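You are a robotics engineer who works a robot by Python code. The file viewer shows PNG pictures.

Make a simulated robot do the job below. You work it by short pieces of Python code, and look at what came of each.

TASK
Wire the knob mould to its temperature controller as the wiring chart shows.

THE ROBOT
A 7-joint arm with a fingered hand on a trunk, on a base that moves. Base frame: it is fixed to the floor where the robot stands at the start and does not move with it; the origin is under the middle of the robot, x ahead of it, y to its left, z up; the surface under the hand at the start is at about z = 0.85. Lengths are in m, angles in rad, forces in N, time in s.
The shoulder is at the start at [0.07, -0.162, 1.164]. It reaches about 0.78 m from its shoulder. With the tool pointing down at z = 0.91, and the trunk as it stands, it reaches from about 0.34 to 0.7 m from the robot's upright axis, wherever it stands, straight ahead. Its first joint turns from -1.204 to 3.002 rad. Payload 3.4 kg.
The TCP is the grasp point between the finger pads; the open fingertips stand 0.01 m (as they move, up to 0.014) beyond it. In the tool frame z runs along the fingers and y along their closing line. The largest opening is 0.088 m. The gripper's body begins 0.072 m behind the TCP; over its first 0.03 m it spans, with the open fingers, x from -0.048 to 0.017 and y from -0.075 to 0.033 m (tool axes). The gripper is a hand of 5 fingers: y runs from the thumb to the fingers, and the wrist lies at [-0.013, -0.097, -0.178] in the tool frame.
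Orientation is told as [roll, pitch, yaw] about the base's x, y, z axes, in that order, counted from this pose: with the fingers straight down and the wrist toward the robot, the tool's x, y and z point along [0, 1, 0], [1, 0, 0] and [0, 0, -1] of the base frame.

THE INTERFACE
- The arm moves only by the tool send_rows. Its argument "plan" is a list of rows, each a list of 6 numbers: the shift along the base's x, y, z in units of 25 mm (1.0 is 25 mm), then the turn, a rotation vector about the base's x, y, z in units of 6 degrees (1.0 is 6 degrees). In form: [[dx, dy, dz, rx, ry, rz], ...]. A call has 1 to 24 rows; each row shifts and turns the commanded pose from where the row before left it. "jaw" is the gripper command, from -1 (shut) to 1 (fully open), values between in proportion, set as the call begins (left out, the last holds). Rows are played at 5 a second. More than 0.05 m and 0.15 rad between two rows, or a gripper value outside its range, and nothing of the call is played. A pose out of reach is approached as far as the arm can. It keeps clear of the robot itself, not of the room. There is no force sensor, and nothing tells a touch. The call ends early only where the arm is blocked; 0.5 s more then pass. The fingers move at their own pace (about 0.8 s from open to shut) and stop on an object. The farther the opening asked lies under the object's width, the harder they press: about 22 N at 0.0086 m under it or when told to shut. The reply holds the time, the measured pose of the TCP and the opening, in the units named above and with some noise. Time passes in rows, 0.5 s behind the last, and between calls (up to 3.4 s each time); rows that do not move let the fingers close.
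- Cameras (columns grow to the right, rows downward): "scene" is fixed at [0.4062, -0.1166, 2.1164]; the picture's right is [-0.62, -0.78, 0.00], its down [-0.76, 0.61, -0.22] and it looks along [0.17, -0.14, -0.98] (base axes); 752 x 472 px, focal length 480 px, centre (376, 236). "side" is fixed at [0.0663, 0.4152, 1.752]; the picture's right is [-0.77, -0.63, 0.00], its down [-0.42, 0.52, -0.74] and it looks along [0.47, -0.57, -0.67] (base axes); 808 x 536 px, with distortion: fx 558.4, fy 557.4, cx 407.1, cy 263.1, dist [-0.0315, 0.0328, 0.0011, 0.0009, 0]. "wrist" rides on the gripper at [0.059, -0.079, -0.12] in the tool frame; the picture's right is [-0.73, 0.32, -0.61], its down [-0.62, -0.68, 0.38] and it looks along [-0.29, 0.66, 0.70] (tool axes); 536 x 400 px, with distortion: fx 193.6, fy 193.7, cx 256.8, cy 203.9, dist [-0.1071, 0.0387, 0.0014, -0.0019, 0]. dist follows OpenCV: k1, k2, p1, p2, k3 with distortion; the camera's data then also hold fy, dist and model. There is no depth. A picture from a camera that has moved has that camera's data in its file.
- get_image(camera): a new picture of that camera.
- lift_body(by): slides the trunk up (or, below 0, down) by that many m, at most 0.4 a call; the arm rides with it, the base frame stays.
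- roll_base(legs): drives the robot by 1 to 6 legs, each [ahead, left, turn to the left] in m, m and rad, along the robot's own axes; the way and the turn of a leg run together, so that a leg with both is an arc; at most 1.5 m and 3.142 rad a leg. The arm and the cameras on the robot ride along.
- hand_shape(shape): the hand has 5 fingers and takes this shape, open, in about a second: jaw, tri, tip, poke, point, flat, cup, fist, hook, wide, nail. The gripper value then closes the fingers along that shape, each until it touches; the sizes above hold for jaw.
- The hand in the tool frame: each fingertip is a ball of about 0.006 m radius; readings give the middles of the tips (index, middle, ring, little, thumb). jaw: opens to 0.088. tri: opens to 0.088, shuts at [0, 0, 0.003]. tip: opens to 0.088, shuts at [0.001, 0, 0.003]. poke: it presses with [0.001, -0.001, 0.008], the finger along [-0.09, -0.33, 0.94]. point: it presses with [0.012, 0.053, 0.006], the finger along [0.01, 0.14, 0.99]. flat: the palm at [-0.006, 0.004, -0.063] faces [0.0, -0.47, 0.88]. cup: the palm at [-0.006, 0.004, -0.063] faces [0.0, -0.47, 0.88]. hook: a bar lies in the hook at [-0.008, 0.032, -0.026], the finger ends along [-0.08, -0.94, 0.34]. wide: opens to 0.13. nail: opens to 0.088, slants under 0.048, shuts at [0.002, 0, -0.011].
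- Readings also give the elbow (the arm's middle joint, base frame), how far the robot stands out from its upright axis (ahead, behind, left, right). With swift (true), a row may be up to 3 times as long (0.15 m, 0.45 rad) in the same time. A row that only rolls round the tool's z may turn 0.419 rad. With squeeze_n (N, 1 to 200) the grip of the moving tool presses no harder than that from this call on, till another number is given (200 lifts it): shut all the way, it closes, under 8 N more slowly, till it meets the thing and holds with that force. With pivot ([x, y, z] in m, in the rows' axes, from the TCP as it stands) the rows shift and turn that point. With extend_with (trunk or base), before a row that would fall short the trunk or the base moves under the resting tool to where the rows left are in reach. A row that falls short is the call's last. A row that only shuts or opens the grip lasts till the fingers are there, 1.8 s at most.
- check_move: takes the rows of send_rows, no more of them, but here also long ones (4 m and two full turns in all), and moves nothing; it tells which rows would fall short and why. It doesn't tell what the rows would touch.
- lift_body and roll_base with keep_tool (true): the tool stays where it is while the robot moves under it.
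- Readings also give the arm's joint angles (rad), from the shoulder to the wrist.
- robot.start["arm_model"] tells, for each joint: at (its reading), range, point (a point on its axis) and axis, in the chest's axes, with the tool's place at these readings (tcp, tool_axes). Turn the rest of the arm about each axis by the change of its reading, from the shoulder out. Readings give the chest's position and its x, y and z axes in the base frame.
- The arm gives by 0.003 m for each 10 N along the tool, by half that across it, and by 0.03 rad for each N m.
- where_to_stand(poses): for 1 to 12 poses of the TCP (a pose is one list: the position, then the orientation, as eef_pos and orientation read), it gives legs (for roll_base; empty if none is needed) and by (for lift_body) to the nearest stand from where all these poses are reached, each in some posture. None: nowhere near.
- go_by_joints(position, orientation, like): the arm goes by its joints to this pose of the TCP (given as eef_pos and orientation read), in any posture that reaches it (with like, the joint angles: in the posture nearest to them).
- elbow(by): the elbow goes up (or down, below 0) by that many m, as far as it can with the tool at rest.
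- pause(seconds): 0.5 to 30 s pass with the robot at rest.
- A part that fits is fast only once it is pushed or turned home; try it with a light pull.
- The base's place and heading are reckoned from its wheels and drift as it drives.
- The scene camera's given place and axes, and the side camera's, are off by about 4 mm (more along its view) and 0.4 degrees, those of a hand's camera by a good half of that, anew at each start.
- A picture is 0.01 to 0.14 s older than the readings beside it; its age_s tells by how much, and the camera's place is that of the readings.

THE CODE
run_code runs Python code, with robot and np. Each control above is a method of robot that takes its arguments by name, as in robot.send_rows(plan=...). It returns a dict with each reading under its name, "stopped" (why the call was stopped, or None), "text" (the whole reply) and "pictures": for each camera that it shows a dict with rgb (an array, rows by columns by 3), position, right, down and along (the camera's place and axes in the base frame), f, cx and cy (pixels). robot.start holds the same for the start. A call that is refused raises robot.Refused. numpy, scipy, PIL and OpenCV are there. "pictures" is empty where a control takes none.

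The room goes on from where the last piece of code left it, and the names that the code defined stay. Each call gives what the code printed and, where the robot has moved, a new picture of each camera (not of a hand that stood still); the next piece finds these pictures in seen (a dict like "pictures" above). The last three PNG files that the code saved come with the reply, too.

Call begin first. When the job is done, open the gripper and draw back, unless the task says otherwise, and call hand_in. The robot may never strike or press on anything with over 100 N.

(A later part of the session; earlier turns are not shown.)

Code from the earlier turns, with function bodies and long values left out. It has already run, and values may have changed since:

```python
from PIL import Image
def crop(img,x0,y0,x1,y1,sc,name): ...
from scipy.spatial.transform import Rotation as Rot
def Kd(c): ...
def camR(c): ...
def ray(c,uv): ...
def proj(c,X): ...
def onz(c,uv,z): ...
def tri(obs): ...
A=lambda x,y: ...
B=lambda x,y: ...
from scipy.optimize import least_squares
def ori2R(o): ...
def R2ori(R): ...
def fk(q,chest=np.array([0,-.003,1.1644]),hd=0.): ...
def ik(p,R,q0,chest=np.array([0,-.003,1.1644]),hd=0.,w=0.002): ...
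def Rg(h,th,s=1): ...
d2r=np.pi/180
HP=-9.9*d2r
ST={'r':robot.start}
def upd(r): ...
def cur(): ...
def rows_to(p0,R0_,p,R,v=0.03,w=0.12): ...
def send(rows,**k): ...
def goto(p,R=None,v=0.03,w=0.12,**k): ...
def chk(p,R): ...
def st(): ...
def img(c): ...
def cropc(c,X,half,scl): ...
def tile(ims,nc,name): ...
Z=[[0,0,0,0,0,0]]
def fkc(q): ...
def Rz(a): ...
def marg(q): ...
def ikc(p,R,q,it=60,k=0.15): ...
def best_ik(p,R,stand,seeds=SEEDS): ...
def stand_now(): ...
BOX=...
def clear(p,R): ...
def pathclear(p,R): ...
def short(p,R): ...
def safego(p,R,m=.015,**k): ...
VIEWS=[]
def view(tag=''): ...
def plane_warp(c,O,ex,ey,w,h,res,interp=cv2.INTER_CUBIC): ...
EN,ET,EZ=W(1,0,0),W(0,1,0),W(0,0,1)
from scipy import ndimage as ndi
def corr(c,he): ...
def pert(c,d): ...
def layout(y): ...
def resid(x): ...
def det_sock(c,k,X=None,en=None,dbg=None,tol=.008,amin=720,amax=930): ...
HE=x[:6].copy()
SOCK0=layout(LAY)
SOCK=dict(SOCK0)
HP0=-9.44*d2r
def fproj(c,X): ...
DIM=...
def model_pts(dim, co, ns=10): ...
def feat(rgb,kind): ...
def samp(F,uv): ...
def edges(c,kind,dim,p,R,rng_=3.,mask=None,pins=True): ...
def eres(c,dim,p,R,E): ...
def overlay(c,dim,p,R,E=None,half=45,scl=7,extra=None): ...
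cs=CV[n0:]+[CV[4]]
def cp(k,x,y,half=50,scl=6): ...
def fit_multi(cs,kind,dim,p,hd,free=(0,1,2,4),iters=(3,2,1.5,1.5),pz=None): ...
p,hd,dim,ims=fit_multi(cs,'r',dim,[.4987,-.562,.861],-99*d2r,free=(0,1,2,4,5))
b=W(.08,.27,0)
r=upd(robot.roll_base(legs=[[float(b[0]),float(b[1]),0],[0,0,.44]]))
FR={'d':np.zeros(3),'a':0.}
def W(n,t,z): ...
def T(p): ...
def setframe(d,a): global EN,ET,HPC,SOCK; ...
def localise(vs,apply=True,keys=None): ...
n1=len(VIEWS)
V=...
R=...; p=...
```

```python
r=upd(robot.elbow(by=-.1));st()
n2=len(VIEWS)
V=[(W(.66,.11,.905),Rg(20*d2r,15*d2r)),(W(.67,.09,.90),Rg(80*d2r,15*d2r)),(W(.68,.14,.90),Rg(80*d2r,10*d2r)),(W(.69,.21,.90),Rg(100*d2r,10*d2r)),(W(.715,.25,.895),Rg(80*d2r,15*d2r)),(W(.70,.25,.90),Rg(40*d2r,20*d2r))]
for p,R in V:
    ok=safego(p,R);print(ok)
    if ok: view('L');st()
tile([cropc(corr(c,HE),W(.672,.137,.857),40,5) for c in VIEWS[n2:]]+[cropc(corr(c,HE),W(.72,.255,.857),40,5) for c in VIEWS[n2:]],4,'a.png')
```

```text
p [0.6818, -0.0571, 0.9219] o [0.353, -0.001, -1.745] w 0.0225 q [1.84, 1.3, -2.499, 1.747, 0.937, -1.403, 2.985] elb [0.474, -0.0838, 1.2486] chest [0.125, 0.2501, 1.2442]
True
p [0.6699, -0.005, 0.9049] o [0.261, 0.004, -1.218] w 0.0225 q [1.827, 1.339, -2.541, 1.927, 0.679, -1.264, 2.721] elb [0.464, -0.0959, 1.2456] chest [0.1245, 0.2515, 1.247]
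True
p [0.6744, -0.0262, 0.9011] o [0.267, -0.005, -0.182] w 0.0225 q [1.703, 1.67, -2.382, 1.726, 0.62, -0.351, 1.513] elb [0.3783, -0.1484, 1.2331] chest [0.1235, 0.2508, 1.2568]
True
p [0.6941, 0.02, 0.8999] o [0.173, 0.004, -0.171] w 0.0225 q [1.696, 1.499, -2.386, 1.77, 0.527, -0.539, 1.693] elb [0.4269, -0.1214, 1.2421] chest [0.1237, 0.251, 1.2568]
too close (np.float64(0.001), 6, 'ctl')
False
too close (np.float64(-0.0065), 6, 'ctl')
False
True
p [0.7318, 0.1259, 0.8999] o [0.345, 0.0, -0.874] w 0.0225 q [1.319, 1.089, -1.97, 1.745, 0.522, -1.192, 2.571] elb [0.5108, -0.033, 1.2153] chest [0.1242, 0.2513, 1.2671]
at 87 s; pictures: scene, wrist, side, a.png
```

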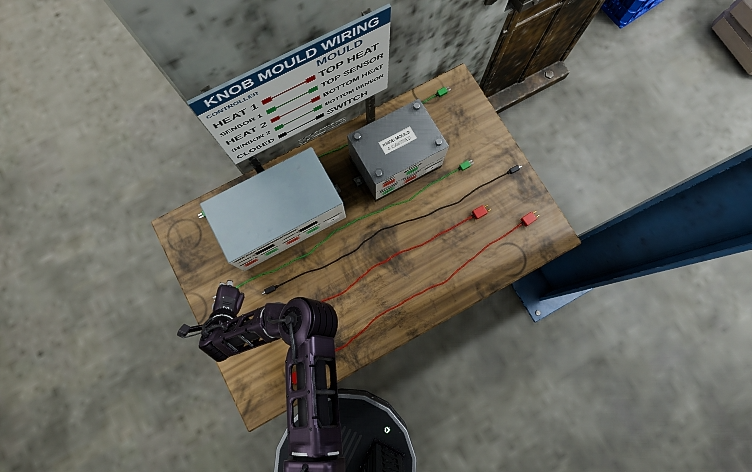

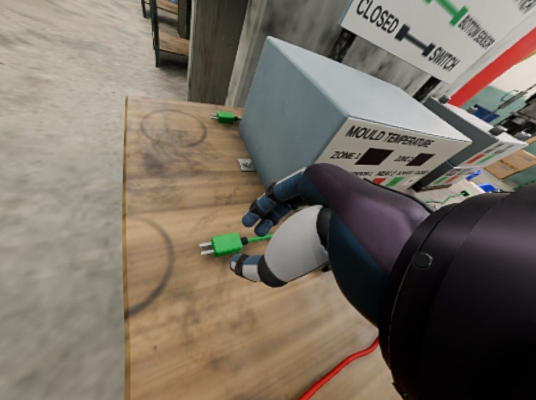

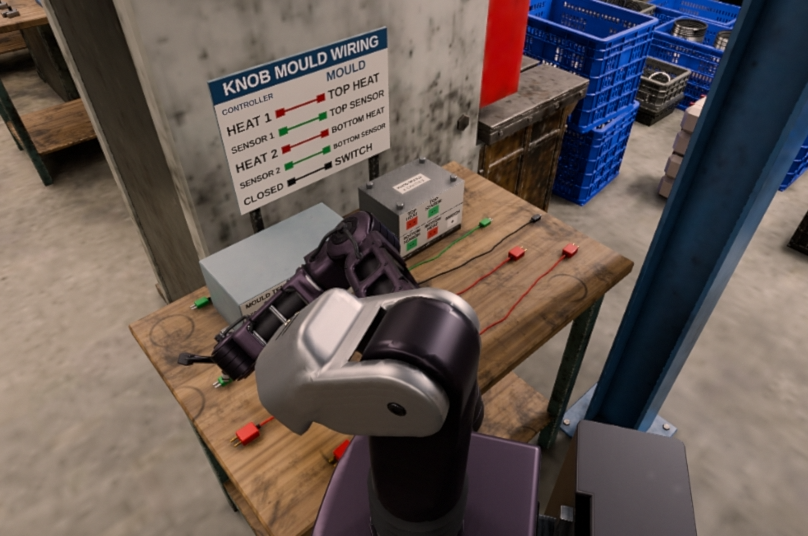

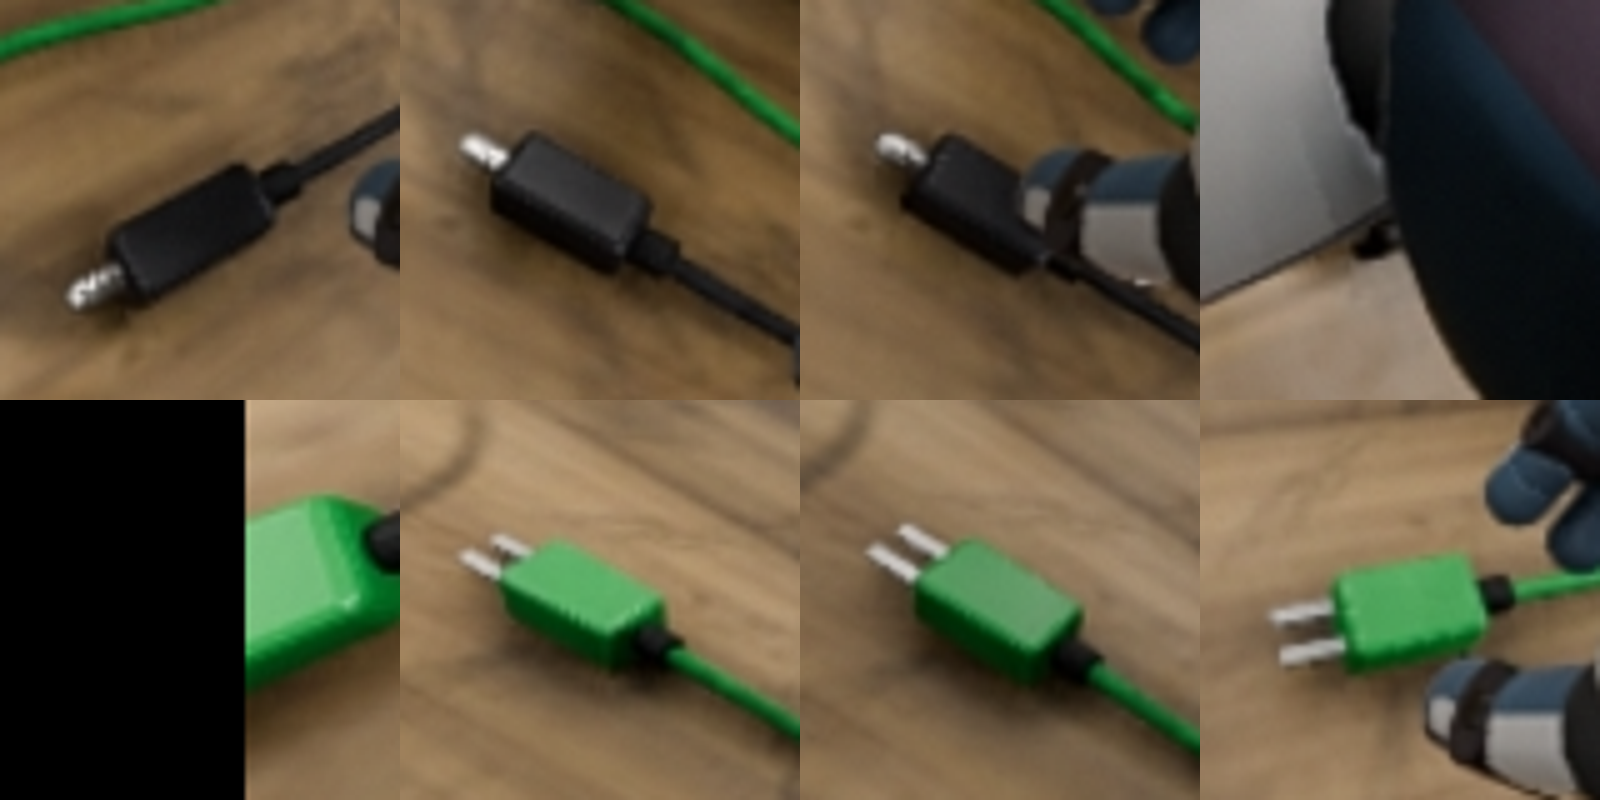

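```python
r=upd(robot.elbow(by=-.08));print(r['text'].split('\n')[-8:]);st()
V=[(W(.715,.275,.885),Rg(70*d2r,12*d2r)),(W(.69,.235,.885),Rg(60*d2r,10*d2r))]
for p,R in V:
    ok=safego(p,R);print(ok)
    if ok: view('L');st()
def blob(c,kind,X,rad=.03,z=None):
    z=X[2] if z is None else z;res=.0005
    im=plane_warp(c,np.array([X[0],X[1],z]),np.array([1.,0,0]),np.array([0,1.,0]),4*rad,4*rad,res);f=feat(im,kind)
    m=(f>(-45 if kind=='k' else 25))&(im.sum(2)>3);m=ndi.binary_opening(m,np.ones((17,17)));lab,n=ndi.label(m)
    if n==0: return None
    cen=np.array(ndi.center_of_mass(m,lab,range(1,n+1)))[:,::-1];d=np.linalg.norm(cen-2*rad/res,axis=1);i=np.argmin(d)
    return np.r_[np.array(X[:2])+(cen[i]+.5)*res-2*rad,z]
cg=[corr(c,HE) for c in VIEWS[n2+1:]]
for c in cg: print(T(blob(c,'g',W(.72,.255,.857))))
Xg=blob(cg[2],'g',W(.72,.255,.857));hd=84*d2r
DIM['g']=np.array([.028,.018,.012,.0015,.012,.004,.0016,.0005])
pg,hg,dg,ims=fit_multi(cg,'g',DIM['g'],Xg+Rz(hd)@[.014,0,0],hd,free=(0,1,2,4,5),iters=(4,3,2,1.5,1.5))
ck=[corr(c,HE) for c in VIEWS[n2:n2+3]]+[corr(VIEWS[n1+k],HE) for k in (1,4)]
Xk=blob(ck[1],'k',W(.672,.137,.857));hd=82*d2r;print(T(Xk))
pk,hk,dk,ims2=fit_multi(ck,'k',DIM['k'],Xk+Rz(hd)@[.014,0,0],hd,free=(0,1,2,4),iters=(4,3,2,1.5,1.5))
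tile([i.resize((400,400)) for i in ims+ims2],5,'a.png')
```

```text
['fingertips: [[0.0068, 0.0179, 0.0043], [-0.0076, 0.0179, 0.0035], [-0.0211, -0.006, -0.0466], [-0.0308, -0.0068, -0.0514], [-0.0009, -0.0184, 0.002]]', 'joint angles: [0.654, 1.072, -1.061, 1.74, 0.372, -1.347, 2.224]', 'elbow: [0.4689, -0.0511, 1.1415]', 'trunk travel left (down, up): [-0.751, 0.189]', 'robot x, y, heading: [0.1174, 0.2535, 0.441]', 'stands out: [0.519, 0.261, 0.261, 0.495]', 'chest position: [0.1239, 0.2512, 1.2667]', 'chest axes: [[0.9048, 0.4258, -0.0003], [-0.4258, 0.9048, 0.0022], [0.0012, -0.0018, 1.0]]']
p [0.7343, 0.126, 0.8999] o [0.343, 0.001, -0.872] w 0.0225 q [0.654, 1.072, -1.061, 1.74, 0.372, -1.347, 2.224] elb [0.4689, -0.0511, 1.1415] chest [0.1239, 0.2512, 1.2667]
True
p [0.7506, 0.1482, 0.8841] o [0.214, -0.007, -0.348] w 0.0225 q [0.714, 1.065, -1.145, 1.583, 0.461, -0.967, 1.689] elb [0.4739, -0.0436, 1.1509] chest [0.1244, 0.2508, 1.2746]
True
p [0.7189, 0.1129, 0.8855] o [0.175, 0.007, -0.522] w 0.0225 q [0.63, 1.126, -1.121, 1.695, 0.421, -1.121, 1.873] elb [0.4634, -0.0625, 1.1643] chest [0.1244, 0.2516, 1.2825]
[0.718  0.2594 0.857 ]
[0.7189 0.2561 0.857 ]
[0.7191 0.2536 0.857 ]
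[0.7228 0.2595 0.857 ]
[0.7184 0.2553 0.857 ]
p [0.7525 0.142  0.8583] hd 80.49130743296715 dim [26.9813 17.108  12.3159  1.5    12.4671  3.988   1.6     0.5   ] bottom 0.8521131839482742 rms 0.2652229050107747 [58, 69, 86, 43, 86]
[0.6621 0.146  0.857 ]
p [0.6822 0.0445 0.8574] hd 77.17147349967681 dim [31.928   6.0375  8.4653  2.      4.6036  0.      2.5     2.5   ] bottom 0.8531554586842497 rms 1.023179583787679 [44, 23, 39, 26, 43]
at 92 s; pictures: scene, wrist, side, a.png
```

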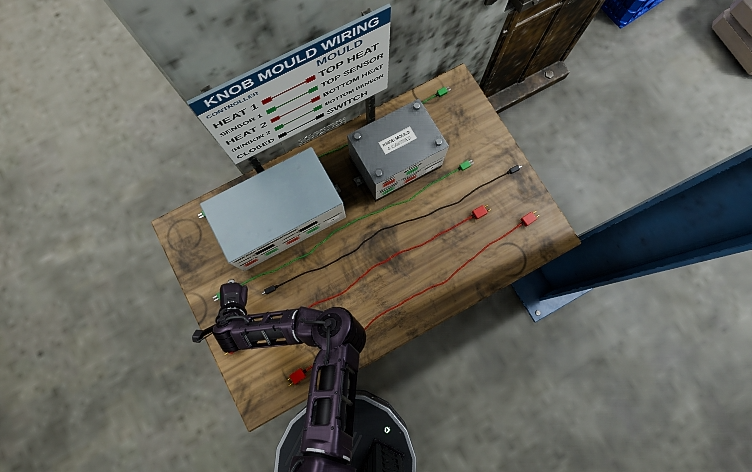

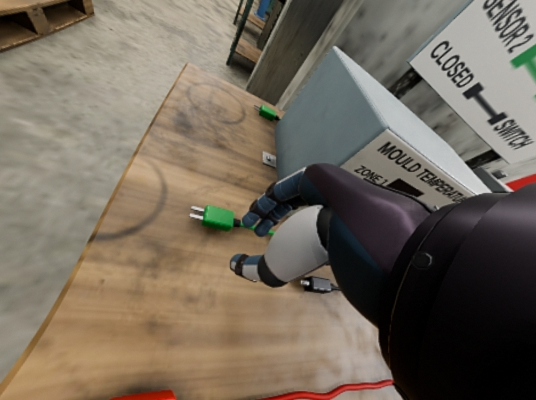

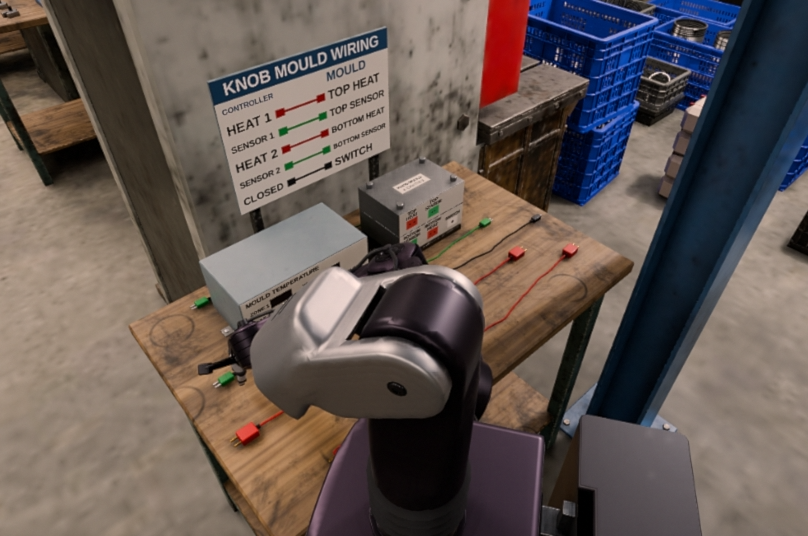

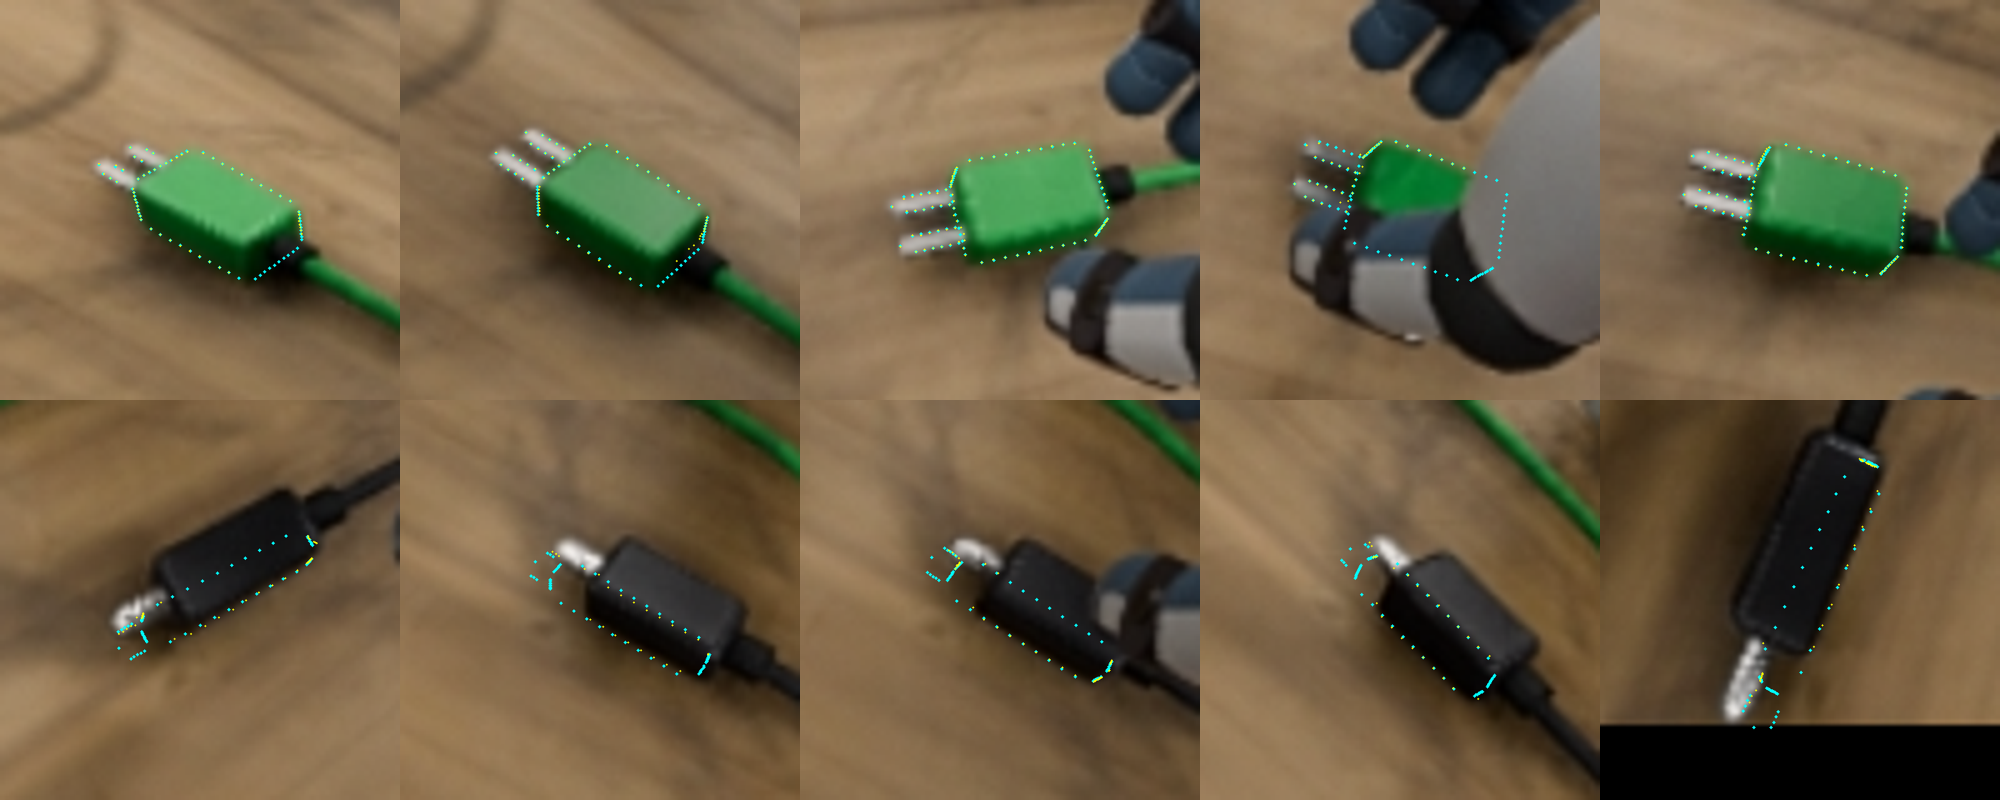

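```python
DIM['g']=dg.copy()
def feat(rgb,kind):
    a=rgb.astype(np.float32);r,g,b=a[...,0],a[...,1],a[...,2]
    if kind=='r': return np.minimum((r-g)-(g-b),90)/1.
    if kind=='g': return np.minimum(g-np.maximum(r,b)*.8-.2*np.minimum(r,b),70)
    return -((r+g+b)/3*.5+(r-b)*.9)
for c in ck: c.pop('Fk',None)
Xs=[blob(c,'k',W(.672,.137,.857)) for c in ck];print([T(x) for x in Xs])
Xk=np.median(Xs,axis=0);hd=80*d2r
pk,hk,dk,ims2=fit_multi(ck,'k',DIM['k'],Xk+Rz(hd)@[.014,0,0],hd,free=(),iters=(4,3,2))
pk,hk,dk,ims2=fit_multi(ck,'k',DIM['k'],pk,hk,free=(0,1,2,4),iters=(2,1.5,1.5))
tile([i.resize((400,400)) for i in ims2],5,'a.png')
```

```text
[array([0.6688, 0.1403, 0.857 ]), array([0.6684, 0.1396, 0.857 ]), array([0.6694, 0.1384, 0.857 ]), array([0.6688, 0.1424, 0.857 ]), array([0.6707, 0.1419, 0.857 ])]
p [0.6872 0.0385 0.8546] hd 78.70017430439088 dim [28.  14.  14.   2.  11.   0.   2.5  2.5] bottom 0.8475970026066456 rms 0.3568065402150166 [60, 61, 51, 53, 49]
p [0.6861 0.0382 0.8569] hd 78.72196316352567 dim [27.6283 13.7031 13.9711  2.      9.4288  0.      2.5     2.5   ] bottom 0.8499074533076668 rms 0.2745332945102568 [61, 60, 52, 53, 49]
at 92 s; pictures: a.png
```

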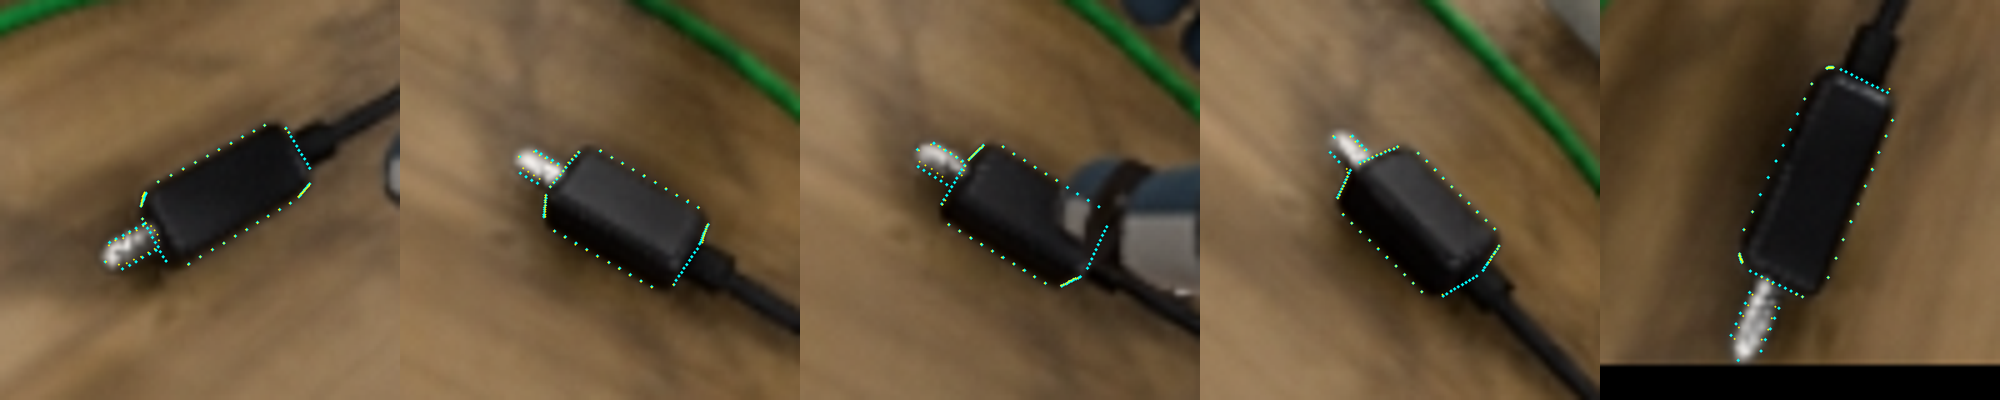

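```python
DIM['k']=np.array([.0277,.0138,.0139,.002,.011,0,.0026,.0026]);ZT=.851
def err(p,R):
    p0,Rc=cur();return np.array(p)-p0,Rot.from_matrix(R@Rc.T).as_rotvec()
def fine(p,R,n=3,tol=.0003,verbose=False):
    for i in range(n):
        upd(robot.pause(seconds=.5))
        e,w=err(p,R)
        if verbose: print('err',e*1000,w*1000)
        if np.linalg.norm(e)<tol and np.linalg.norm(w)<.005: break
        goto(p,R)
    return err(p,R)
def grasp_pose(pp,hd,th,back,low=.0065):
    R=Rg(hd,th);h=min(np.array([.0068,0,.004])@R[2],np.array([-.0076,0,.0035])@R[2])
    p=np.array(pp)+Rz(hd)@[-back,0,0];p[2]=ZT+low-h;return p,R
gp,gR=grasp_pose(pk,hk,20*d2r,.0175);print(gp,clear(gp+[0,0,.03],gR))
p,R=cur();print(safego(W(.67,.2,.90),Rg(70*d2r,15*d2r)));print(safego(gp+[0,0,.025],gR,m=.008))
print(fine(gp+[0,0,.025],gR,verbose=True));st()
c=corr(view('L'),HE)
p_,h_,_,ims=fit_multi([c],'k',DIM['k'],pk,hk,free=(),iters=(3,2,1.5),pz=ZT-.0005);tile(ims,1,'a.png')
```

```text
[0.6827 0.021  0.8634] (np.float64(0.0289), 6, 'ctl')
True
True
err [0.6111 0.2304 0.5883] [-3.0737 -0.402   3.1626]
err [-0.4889  0.6304  0.2883] [-3.0737 -0.402   3.1626]
err [ 1.1111  0.5304 -1.3117] [ 3.6219 -7.845  -5.8566]
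(array([-0.0008, -0.0003,  0.0004]), array([-0.0011,  0.0043,  0.0032]))
p [0.6835, 0.0213, 0.888] o [0.351, -0.004, -0.2] w 0.0225 q [0.337, 1.459, -1.126, 1.656, 0.173, -0.335, 2.051] elb [0.413, -0.1253, 1.2377] chest [0.1245, 0.2496, 1.2898]
p [0.6873 0.0371 0.8565] hd 78.99555985875503 dim [27.7 13.8 13.9  2.  11.   0.   2.6  2.6] bottom 0.8495514475900101 rms 0.4163061877066636 [54]
at 97 s; pictures: scene, wrist, side, a.png
```

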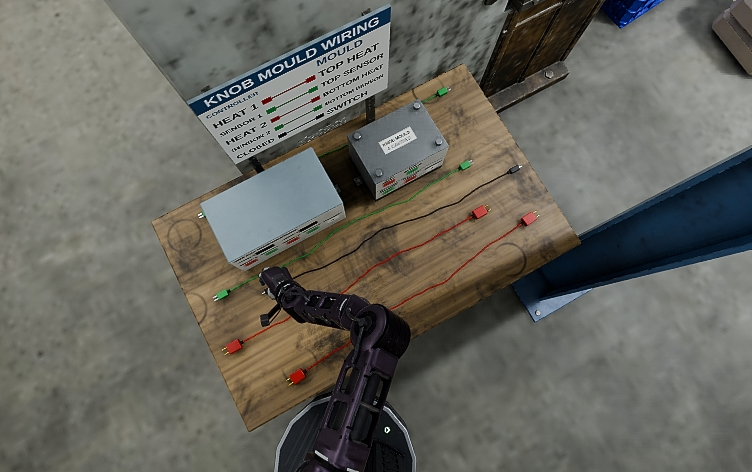

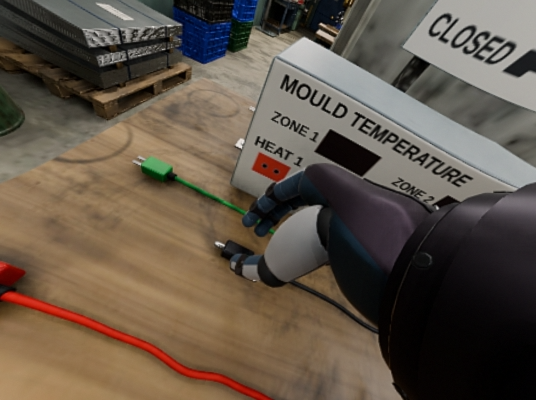

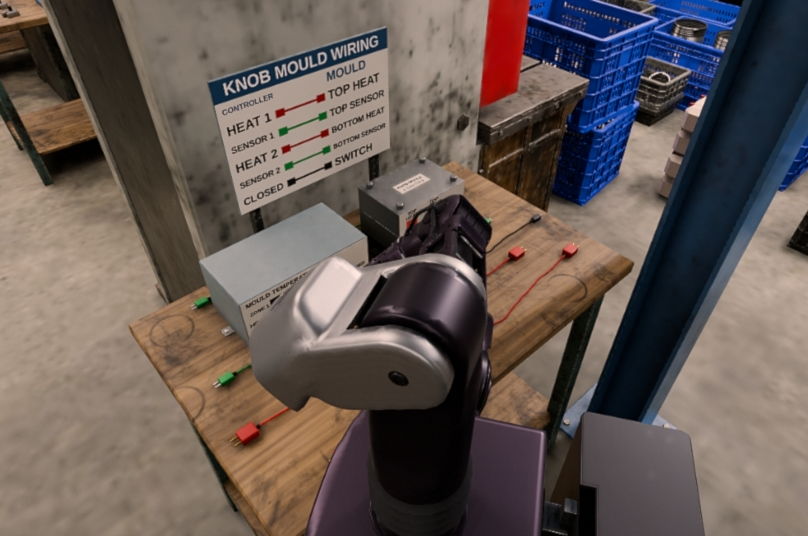

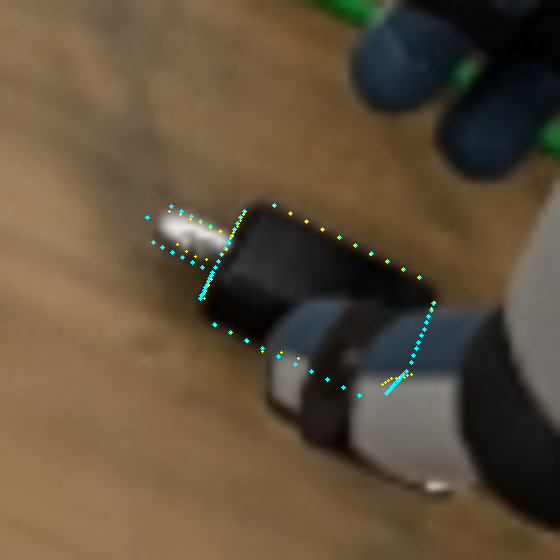

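```python
def step(dp,dw=(0,0,0),n=1,**k):
    return send([list(map(float,np.r_[np.array(dp)/n/.025,np.array(dw)/n/(6*d2r)]))]*n,**k)
p00,R00=cur()
def show(tag):
    p,R=cur();r=ST['r'];print(tag,np.round((p-p00)*1000,1),np.round(Rot.from_matrix(R@R00.T).as_rotvec()*1000,0),r['joint angles'],r['chest position'])
for i in range(4): step([0,0,0]);show('zero')
for i in range(6): step([0,0,.0005]);show('z+.5')
for i in range(6): step([0,0,-.0005]);show('z-.5')
for i in range(5): step([0,.0005,0]);show('y+.5')
for i in range(5): step([0,-.0005,0]);show('y-.5')
step([0,0,0],n=5);show('zero5')
```

```text
zero [0. 0. 0.] [0. 0. 0.] [0.337, 1.459, -1.124, 1.656, 0.173, -0.337, 2.051] [0.1245, 0.2496, 1.2898]
zero [0.1 0.  0.1] [0. 0. 0.] [0.337, 1.459, -1.124, 1.656, 0.173, -0.337, 2.051] [0.1245, 0.2496, 1.2898]
zero [0.1 0.  0.1] [0. 0. 0.] [0.337, 1.459, -1.124, 1.656, 0.173, -0.337, 2.051] [0.1245, 0.2496, 1.2898]
zero [0.1 0.  0.1] [0. 0. 0.] [0.337, 1.459, -1.124, 1.656, 0.173, -0.337, 2.051] [0.1245, 0.2496, 1.2898]
z+.5 [0.4 0.2 0.9] [0. 0. 0.] [0.34, 1.459, -1.126, 1.656, 0.18, -0.339, 2.046] [0.1245, 0.2496, 1.2898]
z+.5 [0.1 0.  1.4] [0. 0. 0.] [0.339, 1.461, -1.126, 1.658, 0.178, -0.339, 2.047] [0.1245, 0.2496, 1.2898]
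z+.5 [0.  0.9 1. ] [0. 0. 0.] [0.337, 1.464, -1.124, 1.662, 0.176, -0.339, 2.049] [0.1245, 0.2496, 1.2898]
z+.5 [0.3 1.4 1.5] [-0.  0.  2.] [0.34, 1.464, -1.126, 1.662, 0.182, -0.34, 2.044] [0.1245, 0.2496, 1.2898]
z+.5 [-0.2  0.7  2.9] [0. 0. 0.] [0.34, 1.466, -1.126, 1.665, 0.182, -0.34, 2.046] [0.1245, 0.2496, 1.2898]
z+.5 [0.2 1.2 3.4] [-0.  0.  2.] [0.342, 1.466, -1.126, 1.665, 0.187, -0.342, 2.04] [0.1245, 0.2496, 1.2898]
z-.5 [0.5 1.8 2.4] [0. 0. 0.] [0.342, 1.466, -1.126, 1.665, 0.187, -0.342, 2.04] [0.1245, 0.2496, 1.2898]
z-.5 [0.2 1.5 1.9] [0. 0. 0.] [0.34, 1.466, -1.126, 1.665, 0.183, -0.34, 2.044] [0.1245, 0.2496, 1.2898]
z-.5 [-0.6  1.3  3.1] [-0.  0.  2.] [0.342, 1.464, -1.126, 1.663, 0.185, -0.34, 2.04] [0.1245, 0.2496, 1.2898]
z-.5 [-0.6  1.4  1.4] [ 3. -2. -1.] [0.339, 1.463, -1.124, 1.662, 0.18, -0.34, 2.046] [0.1245, 0.2496, 1.2898]
z-.5 [0.1 1.2 0.9] [-0. -1. -1.] [0.34, 1.459, -1.126, 1.656, 0.183, -0.337, 2.042] [0.1245, 0.2496, 1.2898]
z-.5 [-0.2  1.   0.4] [-0. -1. -3.] [0.337, 1.459, -1.124, 1.655, 0.178, -0.337, 2.046] [0.1245, 0.2496, 1.2898]
y+.5 [0.2 1.5 0.9] [-0. -1. -1.] [0.34, 1.459, -1.124, 1.656, 0.183, -0.339, 2.04] [0.1245, 0.2496, 1.2898]
y+.5 [0.2 1.5 0.9] [-0. -1. -1.] [0.34, 1.459, -1.124, 1.656, 0.183, -0.339, 2.04] [0.1245, 0.2496, 1.2898]
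y+.5 [-0.3  3.2 -0.2] [-0. -1. -3.] [0.339, 1.456, -1.124, 1.658, 0.18, -0.344, 2.044] [0.1245, 0.2496, 1.2898]
y+.5 [-0.4  3.4 -0.2] [-0. -1. -3.] [0.339, 1.456, -1.124, 1.658, 0.18, -0.344, 2.044] [0.1245, 0.2496, 1.2898]
y+.5 [-0.9  2.9 -1.2] [-0. -1. -3.] [0.339, 1.457, -1.122, 1.663, 0.18, -0.349, 2.044] [0.1245, 0.2496, 1.2898]
y-.5 [-0.1  2.1 -1. ] [-0. -1. -1.] [0.339, 1.456, -1.122, 1.658, 0.18, -0.344, 2.042] [0.1245, 0.2496, 1.2898]
y-.5 [-0.4  1.9 -0.6] [-0. -1. -3.] [0.339, 1.457, -1.122, 1.662, 0.18, -0.344, 2.044] [0.1245, 0.2496, 1.2898]
y-.5 [-0.5  1.9 -0.6] [-0. -1. -3.] [0.339, 1.457, -1.122, 1.662, 0.18, -0.344, 2.044] [0.1245, 0.2496, 1.2898]
y-.5 [-0.1  2.2  1. ] [-0. -1. -3.] [0.337, 1.459, -1.122, 1.658, 0.18, -0.34, 2.046] [0.1245, 0.2496, 1.2898]
y-.5 [-0.1  2.2  1. ] [-0. -1. -3.] [0.337, 1.459, -1.122, 1.658, 0.18, -0.34, 2.046] [0.1245, 0.2496, 1.2898]
zero5 [0.  2.2 1. ] [-0. -1. -3.] [0.337, 1.459, -1.122, 1.658, 0.18, -0.34, 2.046] [0.1245, 0.2496, 1.2898]
at 110 s; pictures: scene, wrist, side
```

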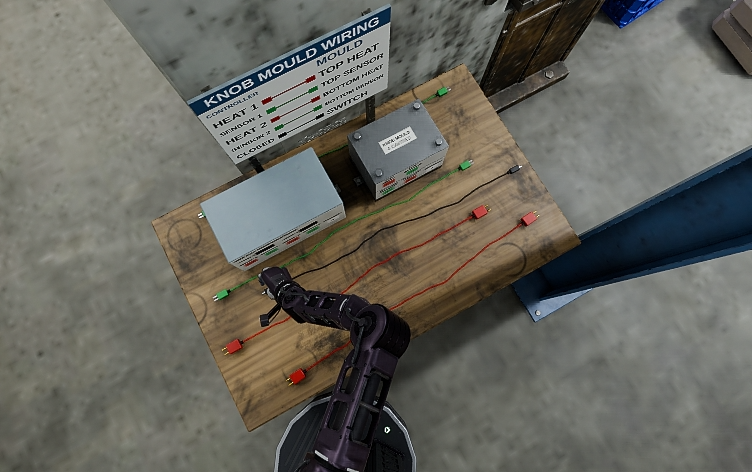

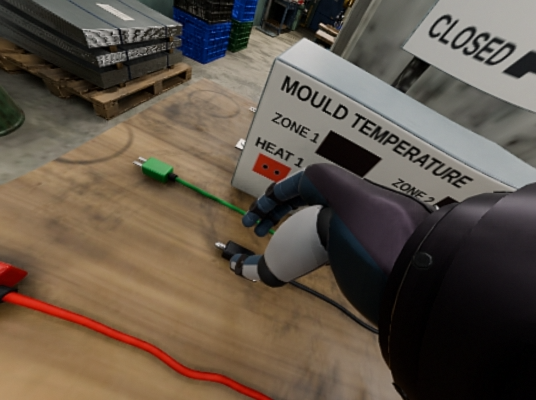

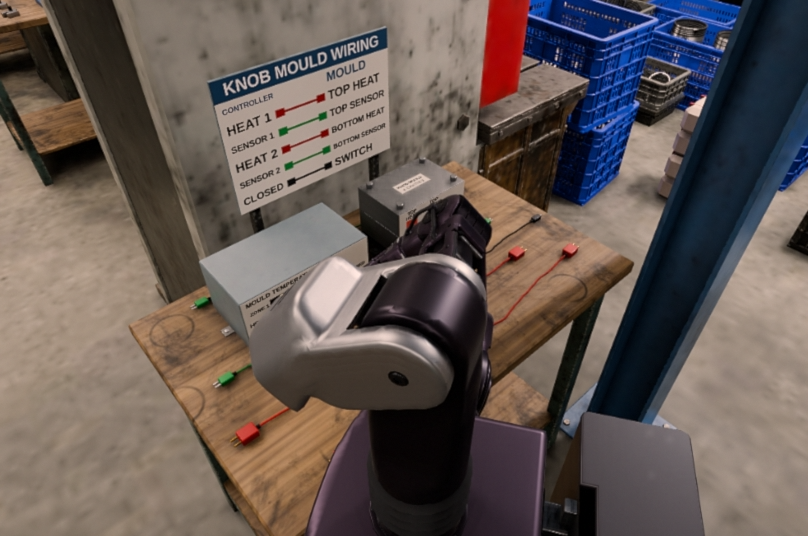

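```python
CMD={}
def sync():
    p,R=cur();CMD['p']=p;CMD['R']=R
def mv(p,R=None,v=.03,w=.12,free=True,gain=.3,**k):
    if R is None: R=CMD['R']
    r=send(rows_to(CMD['p'],CMD['R'],p,R,v,w),**k);CMD['p']=np.array(p,float);CMD['R']=R
    if r.get('stopped') or 'out of reach' in r['text']:
        print([l for l in r['text'].split('\n') if 'reach' in l or 'block' in l]);sync();return False
    if free:
        e,w_=err(p,R)
        if np.linalg.norm(e)>.005: print('big err',e);
        else: CMD['p']=CMD['p']-gain*e;CMD['R']=Rot.from_rotvec(-gain*w_).as_matrix()@R
    return True
def smv(p,R=None,m=.012,**k):
    if R is None: R=CMD['R']
    c=pathclear(p,R)
    if c[0]<m: print('too close',c);return False
    t=short(p,R)
    if 'would fall short' in t: print(t);return False
    return mv(p,R,**k)
def jaw(wd): return float(np.clip(wd/.044-1,-1,1))
sync();CMD['p']=p00+[0,.001,.0003]
gp,gR=grasp_pose((pk+p_)/2,hk,20*d2r,.0175)
mv(gp+[0,0,.02],gR,jaw=jaw(.026));mv(gp+[0,0,.008],gR,v=.006);print(err(gp+[0,0,.008],gR));mv(gp,gR,v=.004,free=False);print(err(gp,gR),ST['r']['fingertips'],ST['r']['width'])
c=corr(view('L'),HE)
def tips_w(r=None):
    r=r or ST['r'];return np.array(r['eef_pos'])+np.array(r['fingertips'])@ori2R(r['orientation']).T
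print(tips_w())
p_,h_,_,ims=fit_multi([c],'k',DIM['k'],pk,hk,free=(),iters=(3,2,1.5),pz=ZT-.0005)
tile([overlay(c,DIM['k'],p_,Rz(h_),half=45,scl=9,extra=tips_w()[[0,1,4]])],1,'a.png')
```

```text
(array([ 0.0001, -0.0005, -0.001 ]), array([-0.0003,  0.0031, -0.0098]))
(array([-0.0007,  0.0007,  0.0003]), array([ 0.0007, -0.0022, -0.0018])) [[0.0067, 0.0194, 0.0036], [-0.0065, 0.0183, 0.0031], [-0.0211, -0.006, -0.0466], [-0.0308, -0.0068, -0.0514], [-0.0009, -0.0184, 0.002]] 0.0246
[[ 0.7045  0.0234  0.8621]
 [ 0.701   0.0113  0.858 ]
 [ 0.6713 -0.0141  0.8998]
 [ 0.6684 -0.0245  0.901 ]
 [ 0.6659  0.0232  0.861 ]]
p [0.6862 0.0364 0.8576] hd 79.59988889719362 dim [27.7 13.8 13.9  2.  11.   0.   2.6  2.6] bottom 0.8506860815939286 rms 0.23815419463349885 [33]
at 113 s; pictures: scene, wrist, side, a.png
```

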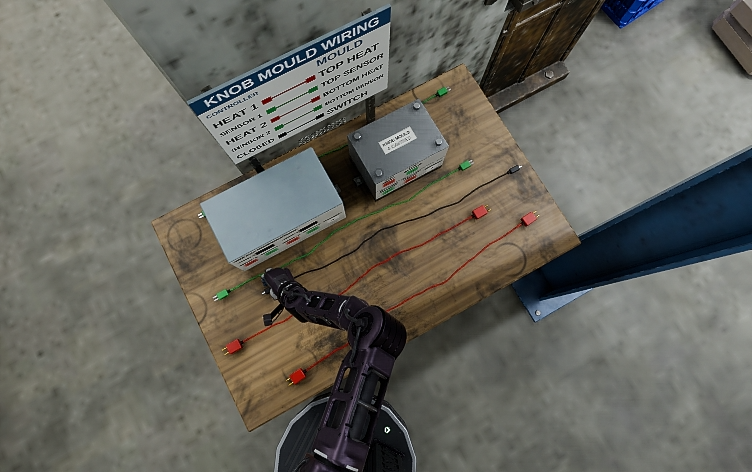

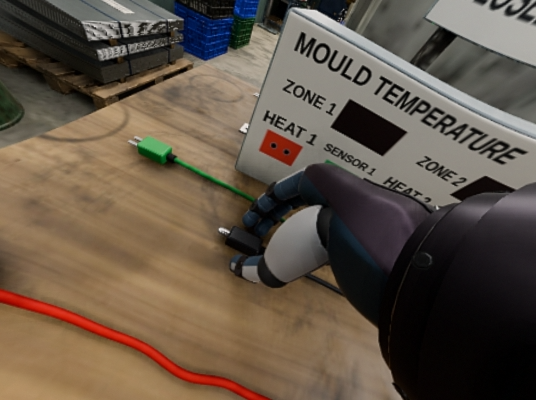

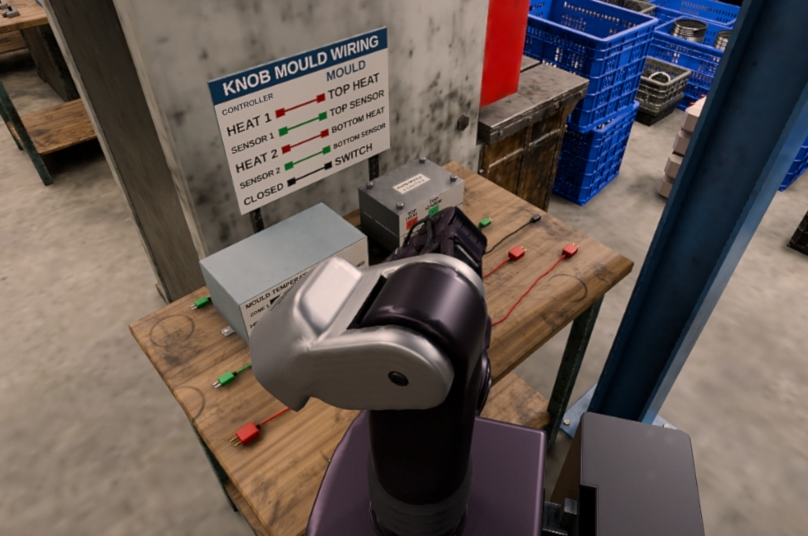

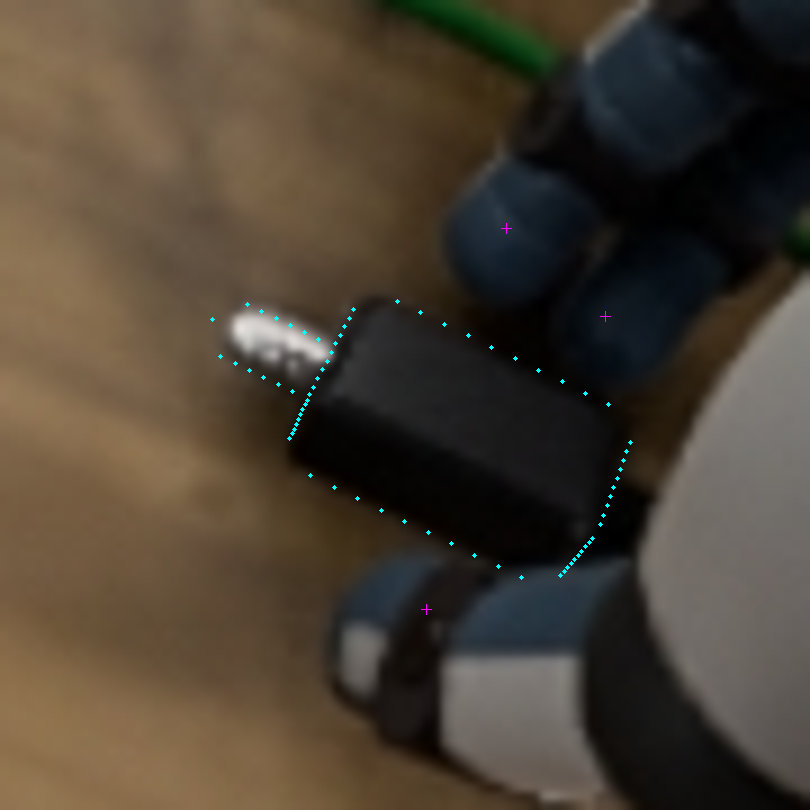

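```python
r=send(Z*4,jaw=-1,squeeze_n=6);print(r['width'],r['fingertips'])
r=send(Z*4,jaw=-1,squeeze_n=200);print(r['width'],r['fingertips'],err(gp,gR))
c1=corr(view('L'),HE);t1=tips_w()
mv(gp+[0,0,.02],gR,v=.006);mv(gp+[-.01,0,.05],gR,v=.015);r=ST['r'];print(r['width'],r['fingertips'])
c2=corr(view('L'),HE)
d=cur()[0]-np.array(c1['r']['eef_pos'])
tile([overlay(c1,DIM['k'],p_,Rz(h_),half=45,scl=9,extra=t1[[0,1,4]]),overlay(c2,DIM['k'],p_+d,Rz(h_),half=45,scl=9,extra=tips_w()[[0,1,4]])],2,'a.png')
```

```text
0.0095 [[0.0071, 0.01, 0.0035], [-0.008, 0.0105, 0.0029], [-0.0207, -0.0058, -0.0526], [-0.0308, -0.0055, -0.0562], [0.0005, -0.0117, 0.0031]]
0.0078 [[0.006, 0.0092, 0.0033], [-0.005, 0.0102, 0.0029], [-0.0204, -0.004, -0.055], [-0.0306, -0.0049, -0.0591], [-0.0012, -0.011, 0.0024]] (array([-0.0004,  0.001 ,  0.0004]), array([-0.0005, -0.003 , -0.0038]))
0.0071 [[0.0058, 0.0107, 0.0037], [-0.0071, 0.0076, 0.0035], [-0.0204, -0.004, -0.055], [-0.0306, -0.0049, -0.0591], [0.0035, -0.0116, 0.0021]]
at 119 s; pictures: scene, wrist, side, a.png
```

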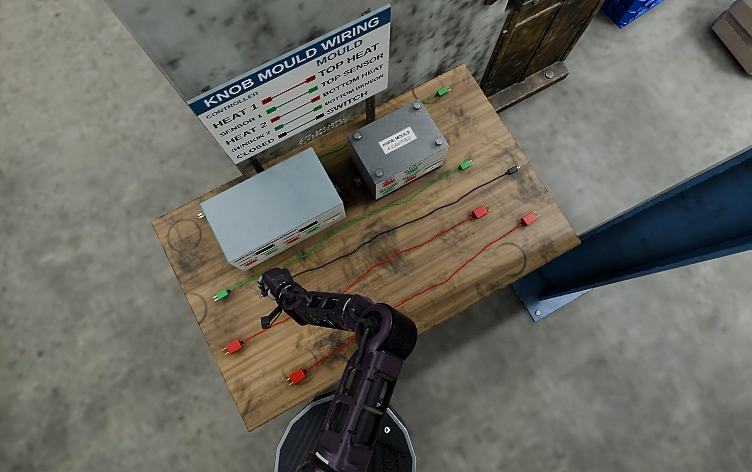

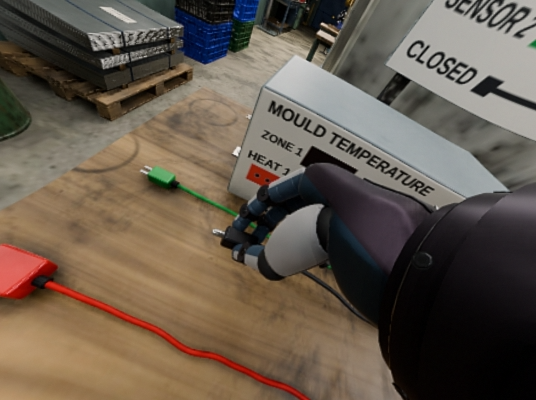

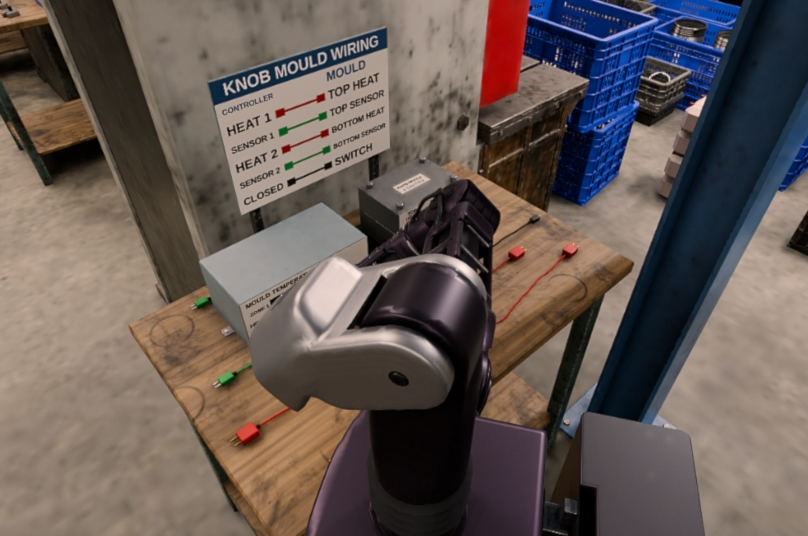

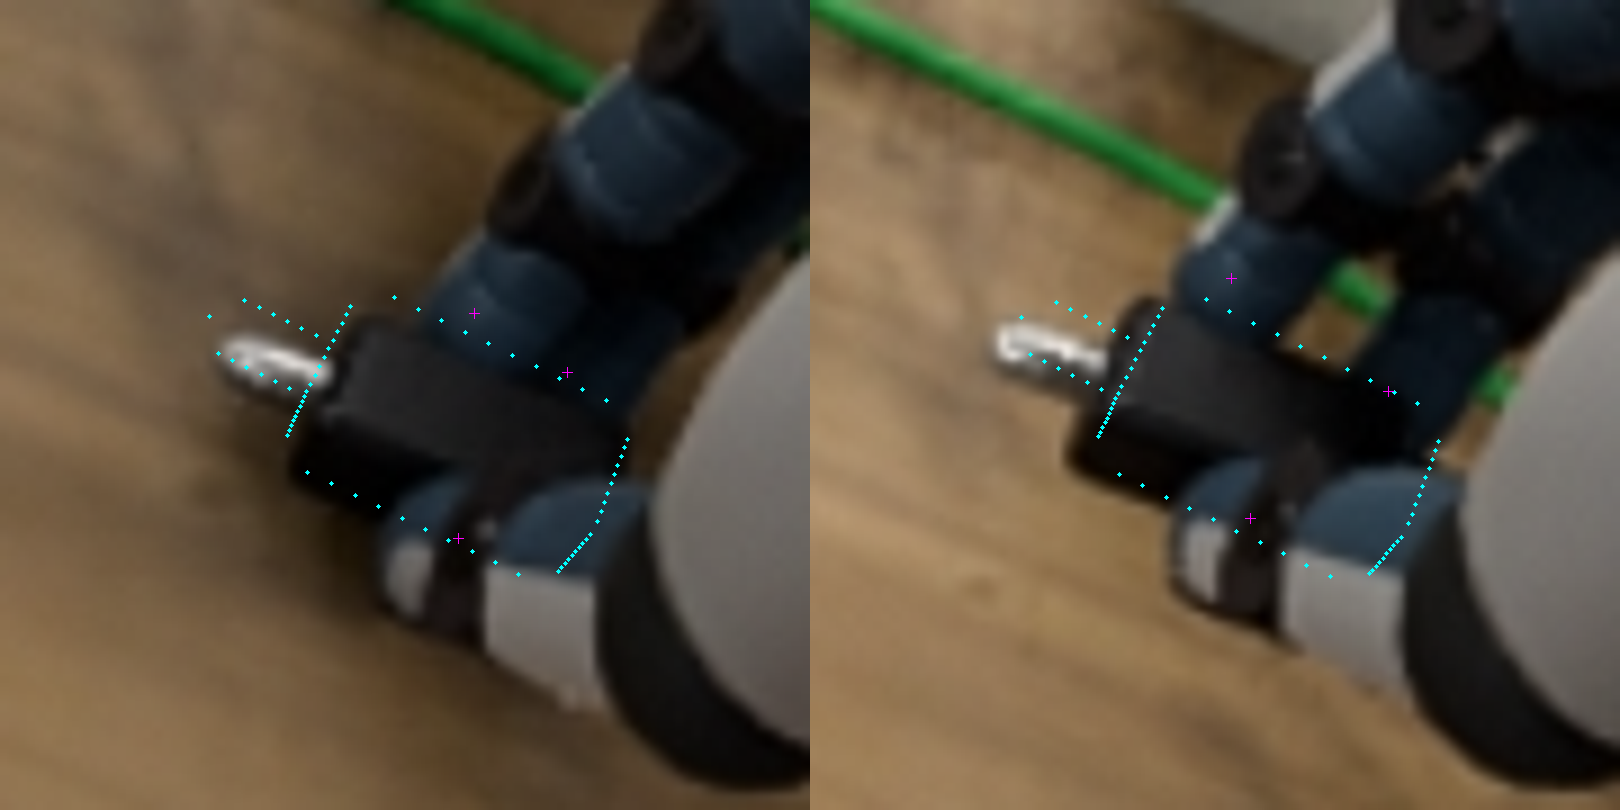

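```python
ims=[]
for i in range(6):
    c=corr(view('L'),HE);r=ST['r'];print(r['t'],r['width'],[r['fingertips'][k] for k in(0,1,4)])
    ims.append(cropc(c,cur()[0],40,6))
tile(ims,3,'a.png')
```

```text
119.5 0.0056 [[0.009, 0.0103, 0.0042], [-0.0053, 0.0086, 0.0032], [0.0003, -0.0104, 0.002]]
120.0 0.0056 [[0.0085, 0.0096, 0.0035], [-0.0053, 0.0086, 0.0032], [0.0003, -0.0104, 0.002]]
120.5 0.0056 [[0.0085, 0.0096, 0.0035], [-0.0053, 0.0086, 0.0032], [0.0003, -0.0104, 0.002]]
121.1 0.0077 [[0.0082, 0.0101, 0.0031], [-0.0097, 0.0075, 0.0019], [0.0032, -0.0114, 0.0022]]
121.6 0.0076 [[0.0082, 0.0101, 0.0031], [-0.0092, 0.0085, 0.0018], [0.0032, -0.0114, 0.0022]]
122.1 0.0076 [[0.0068, 0.0097, 0.0032], [-0.0092, 0.0085, 0.0018], [0.0019, -0.0099, 0.0021]]
at 122 s; pictures: scene, wrist, side, a.png
```

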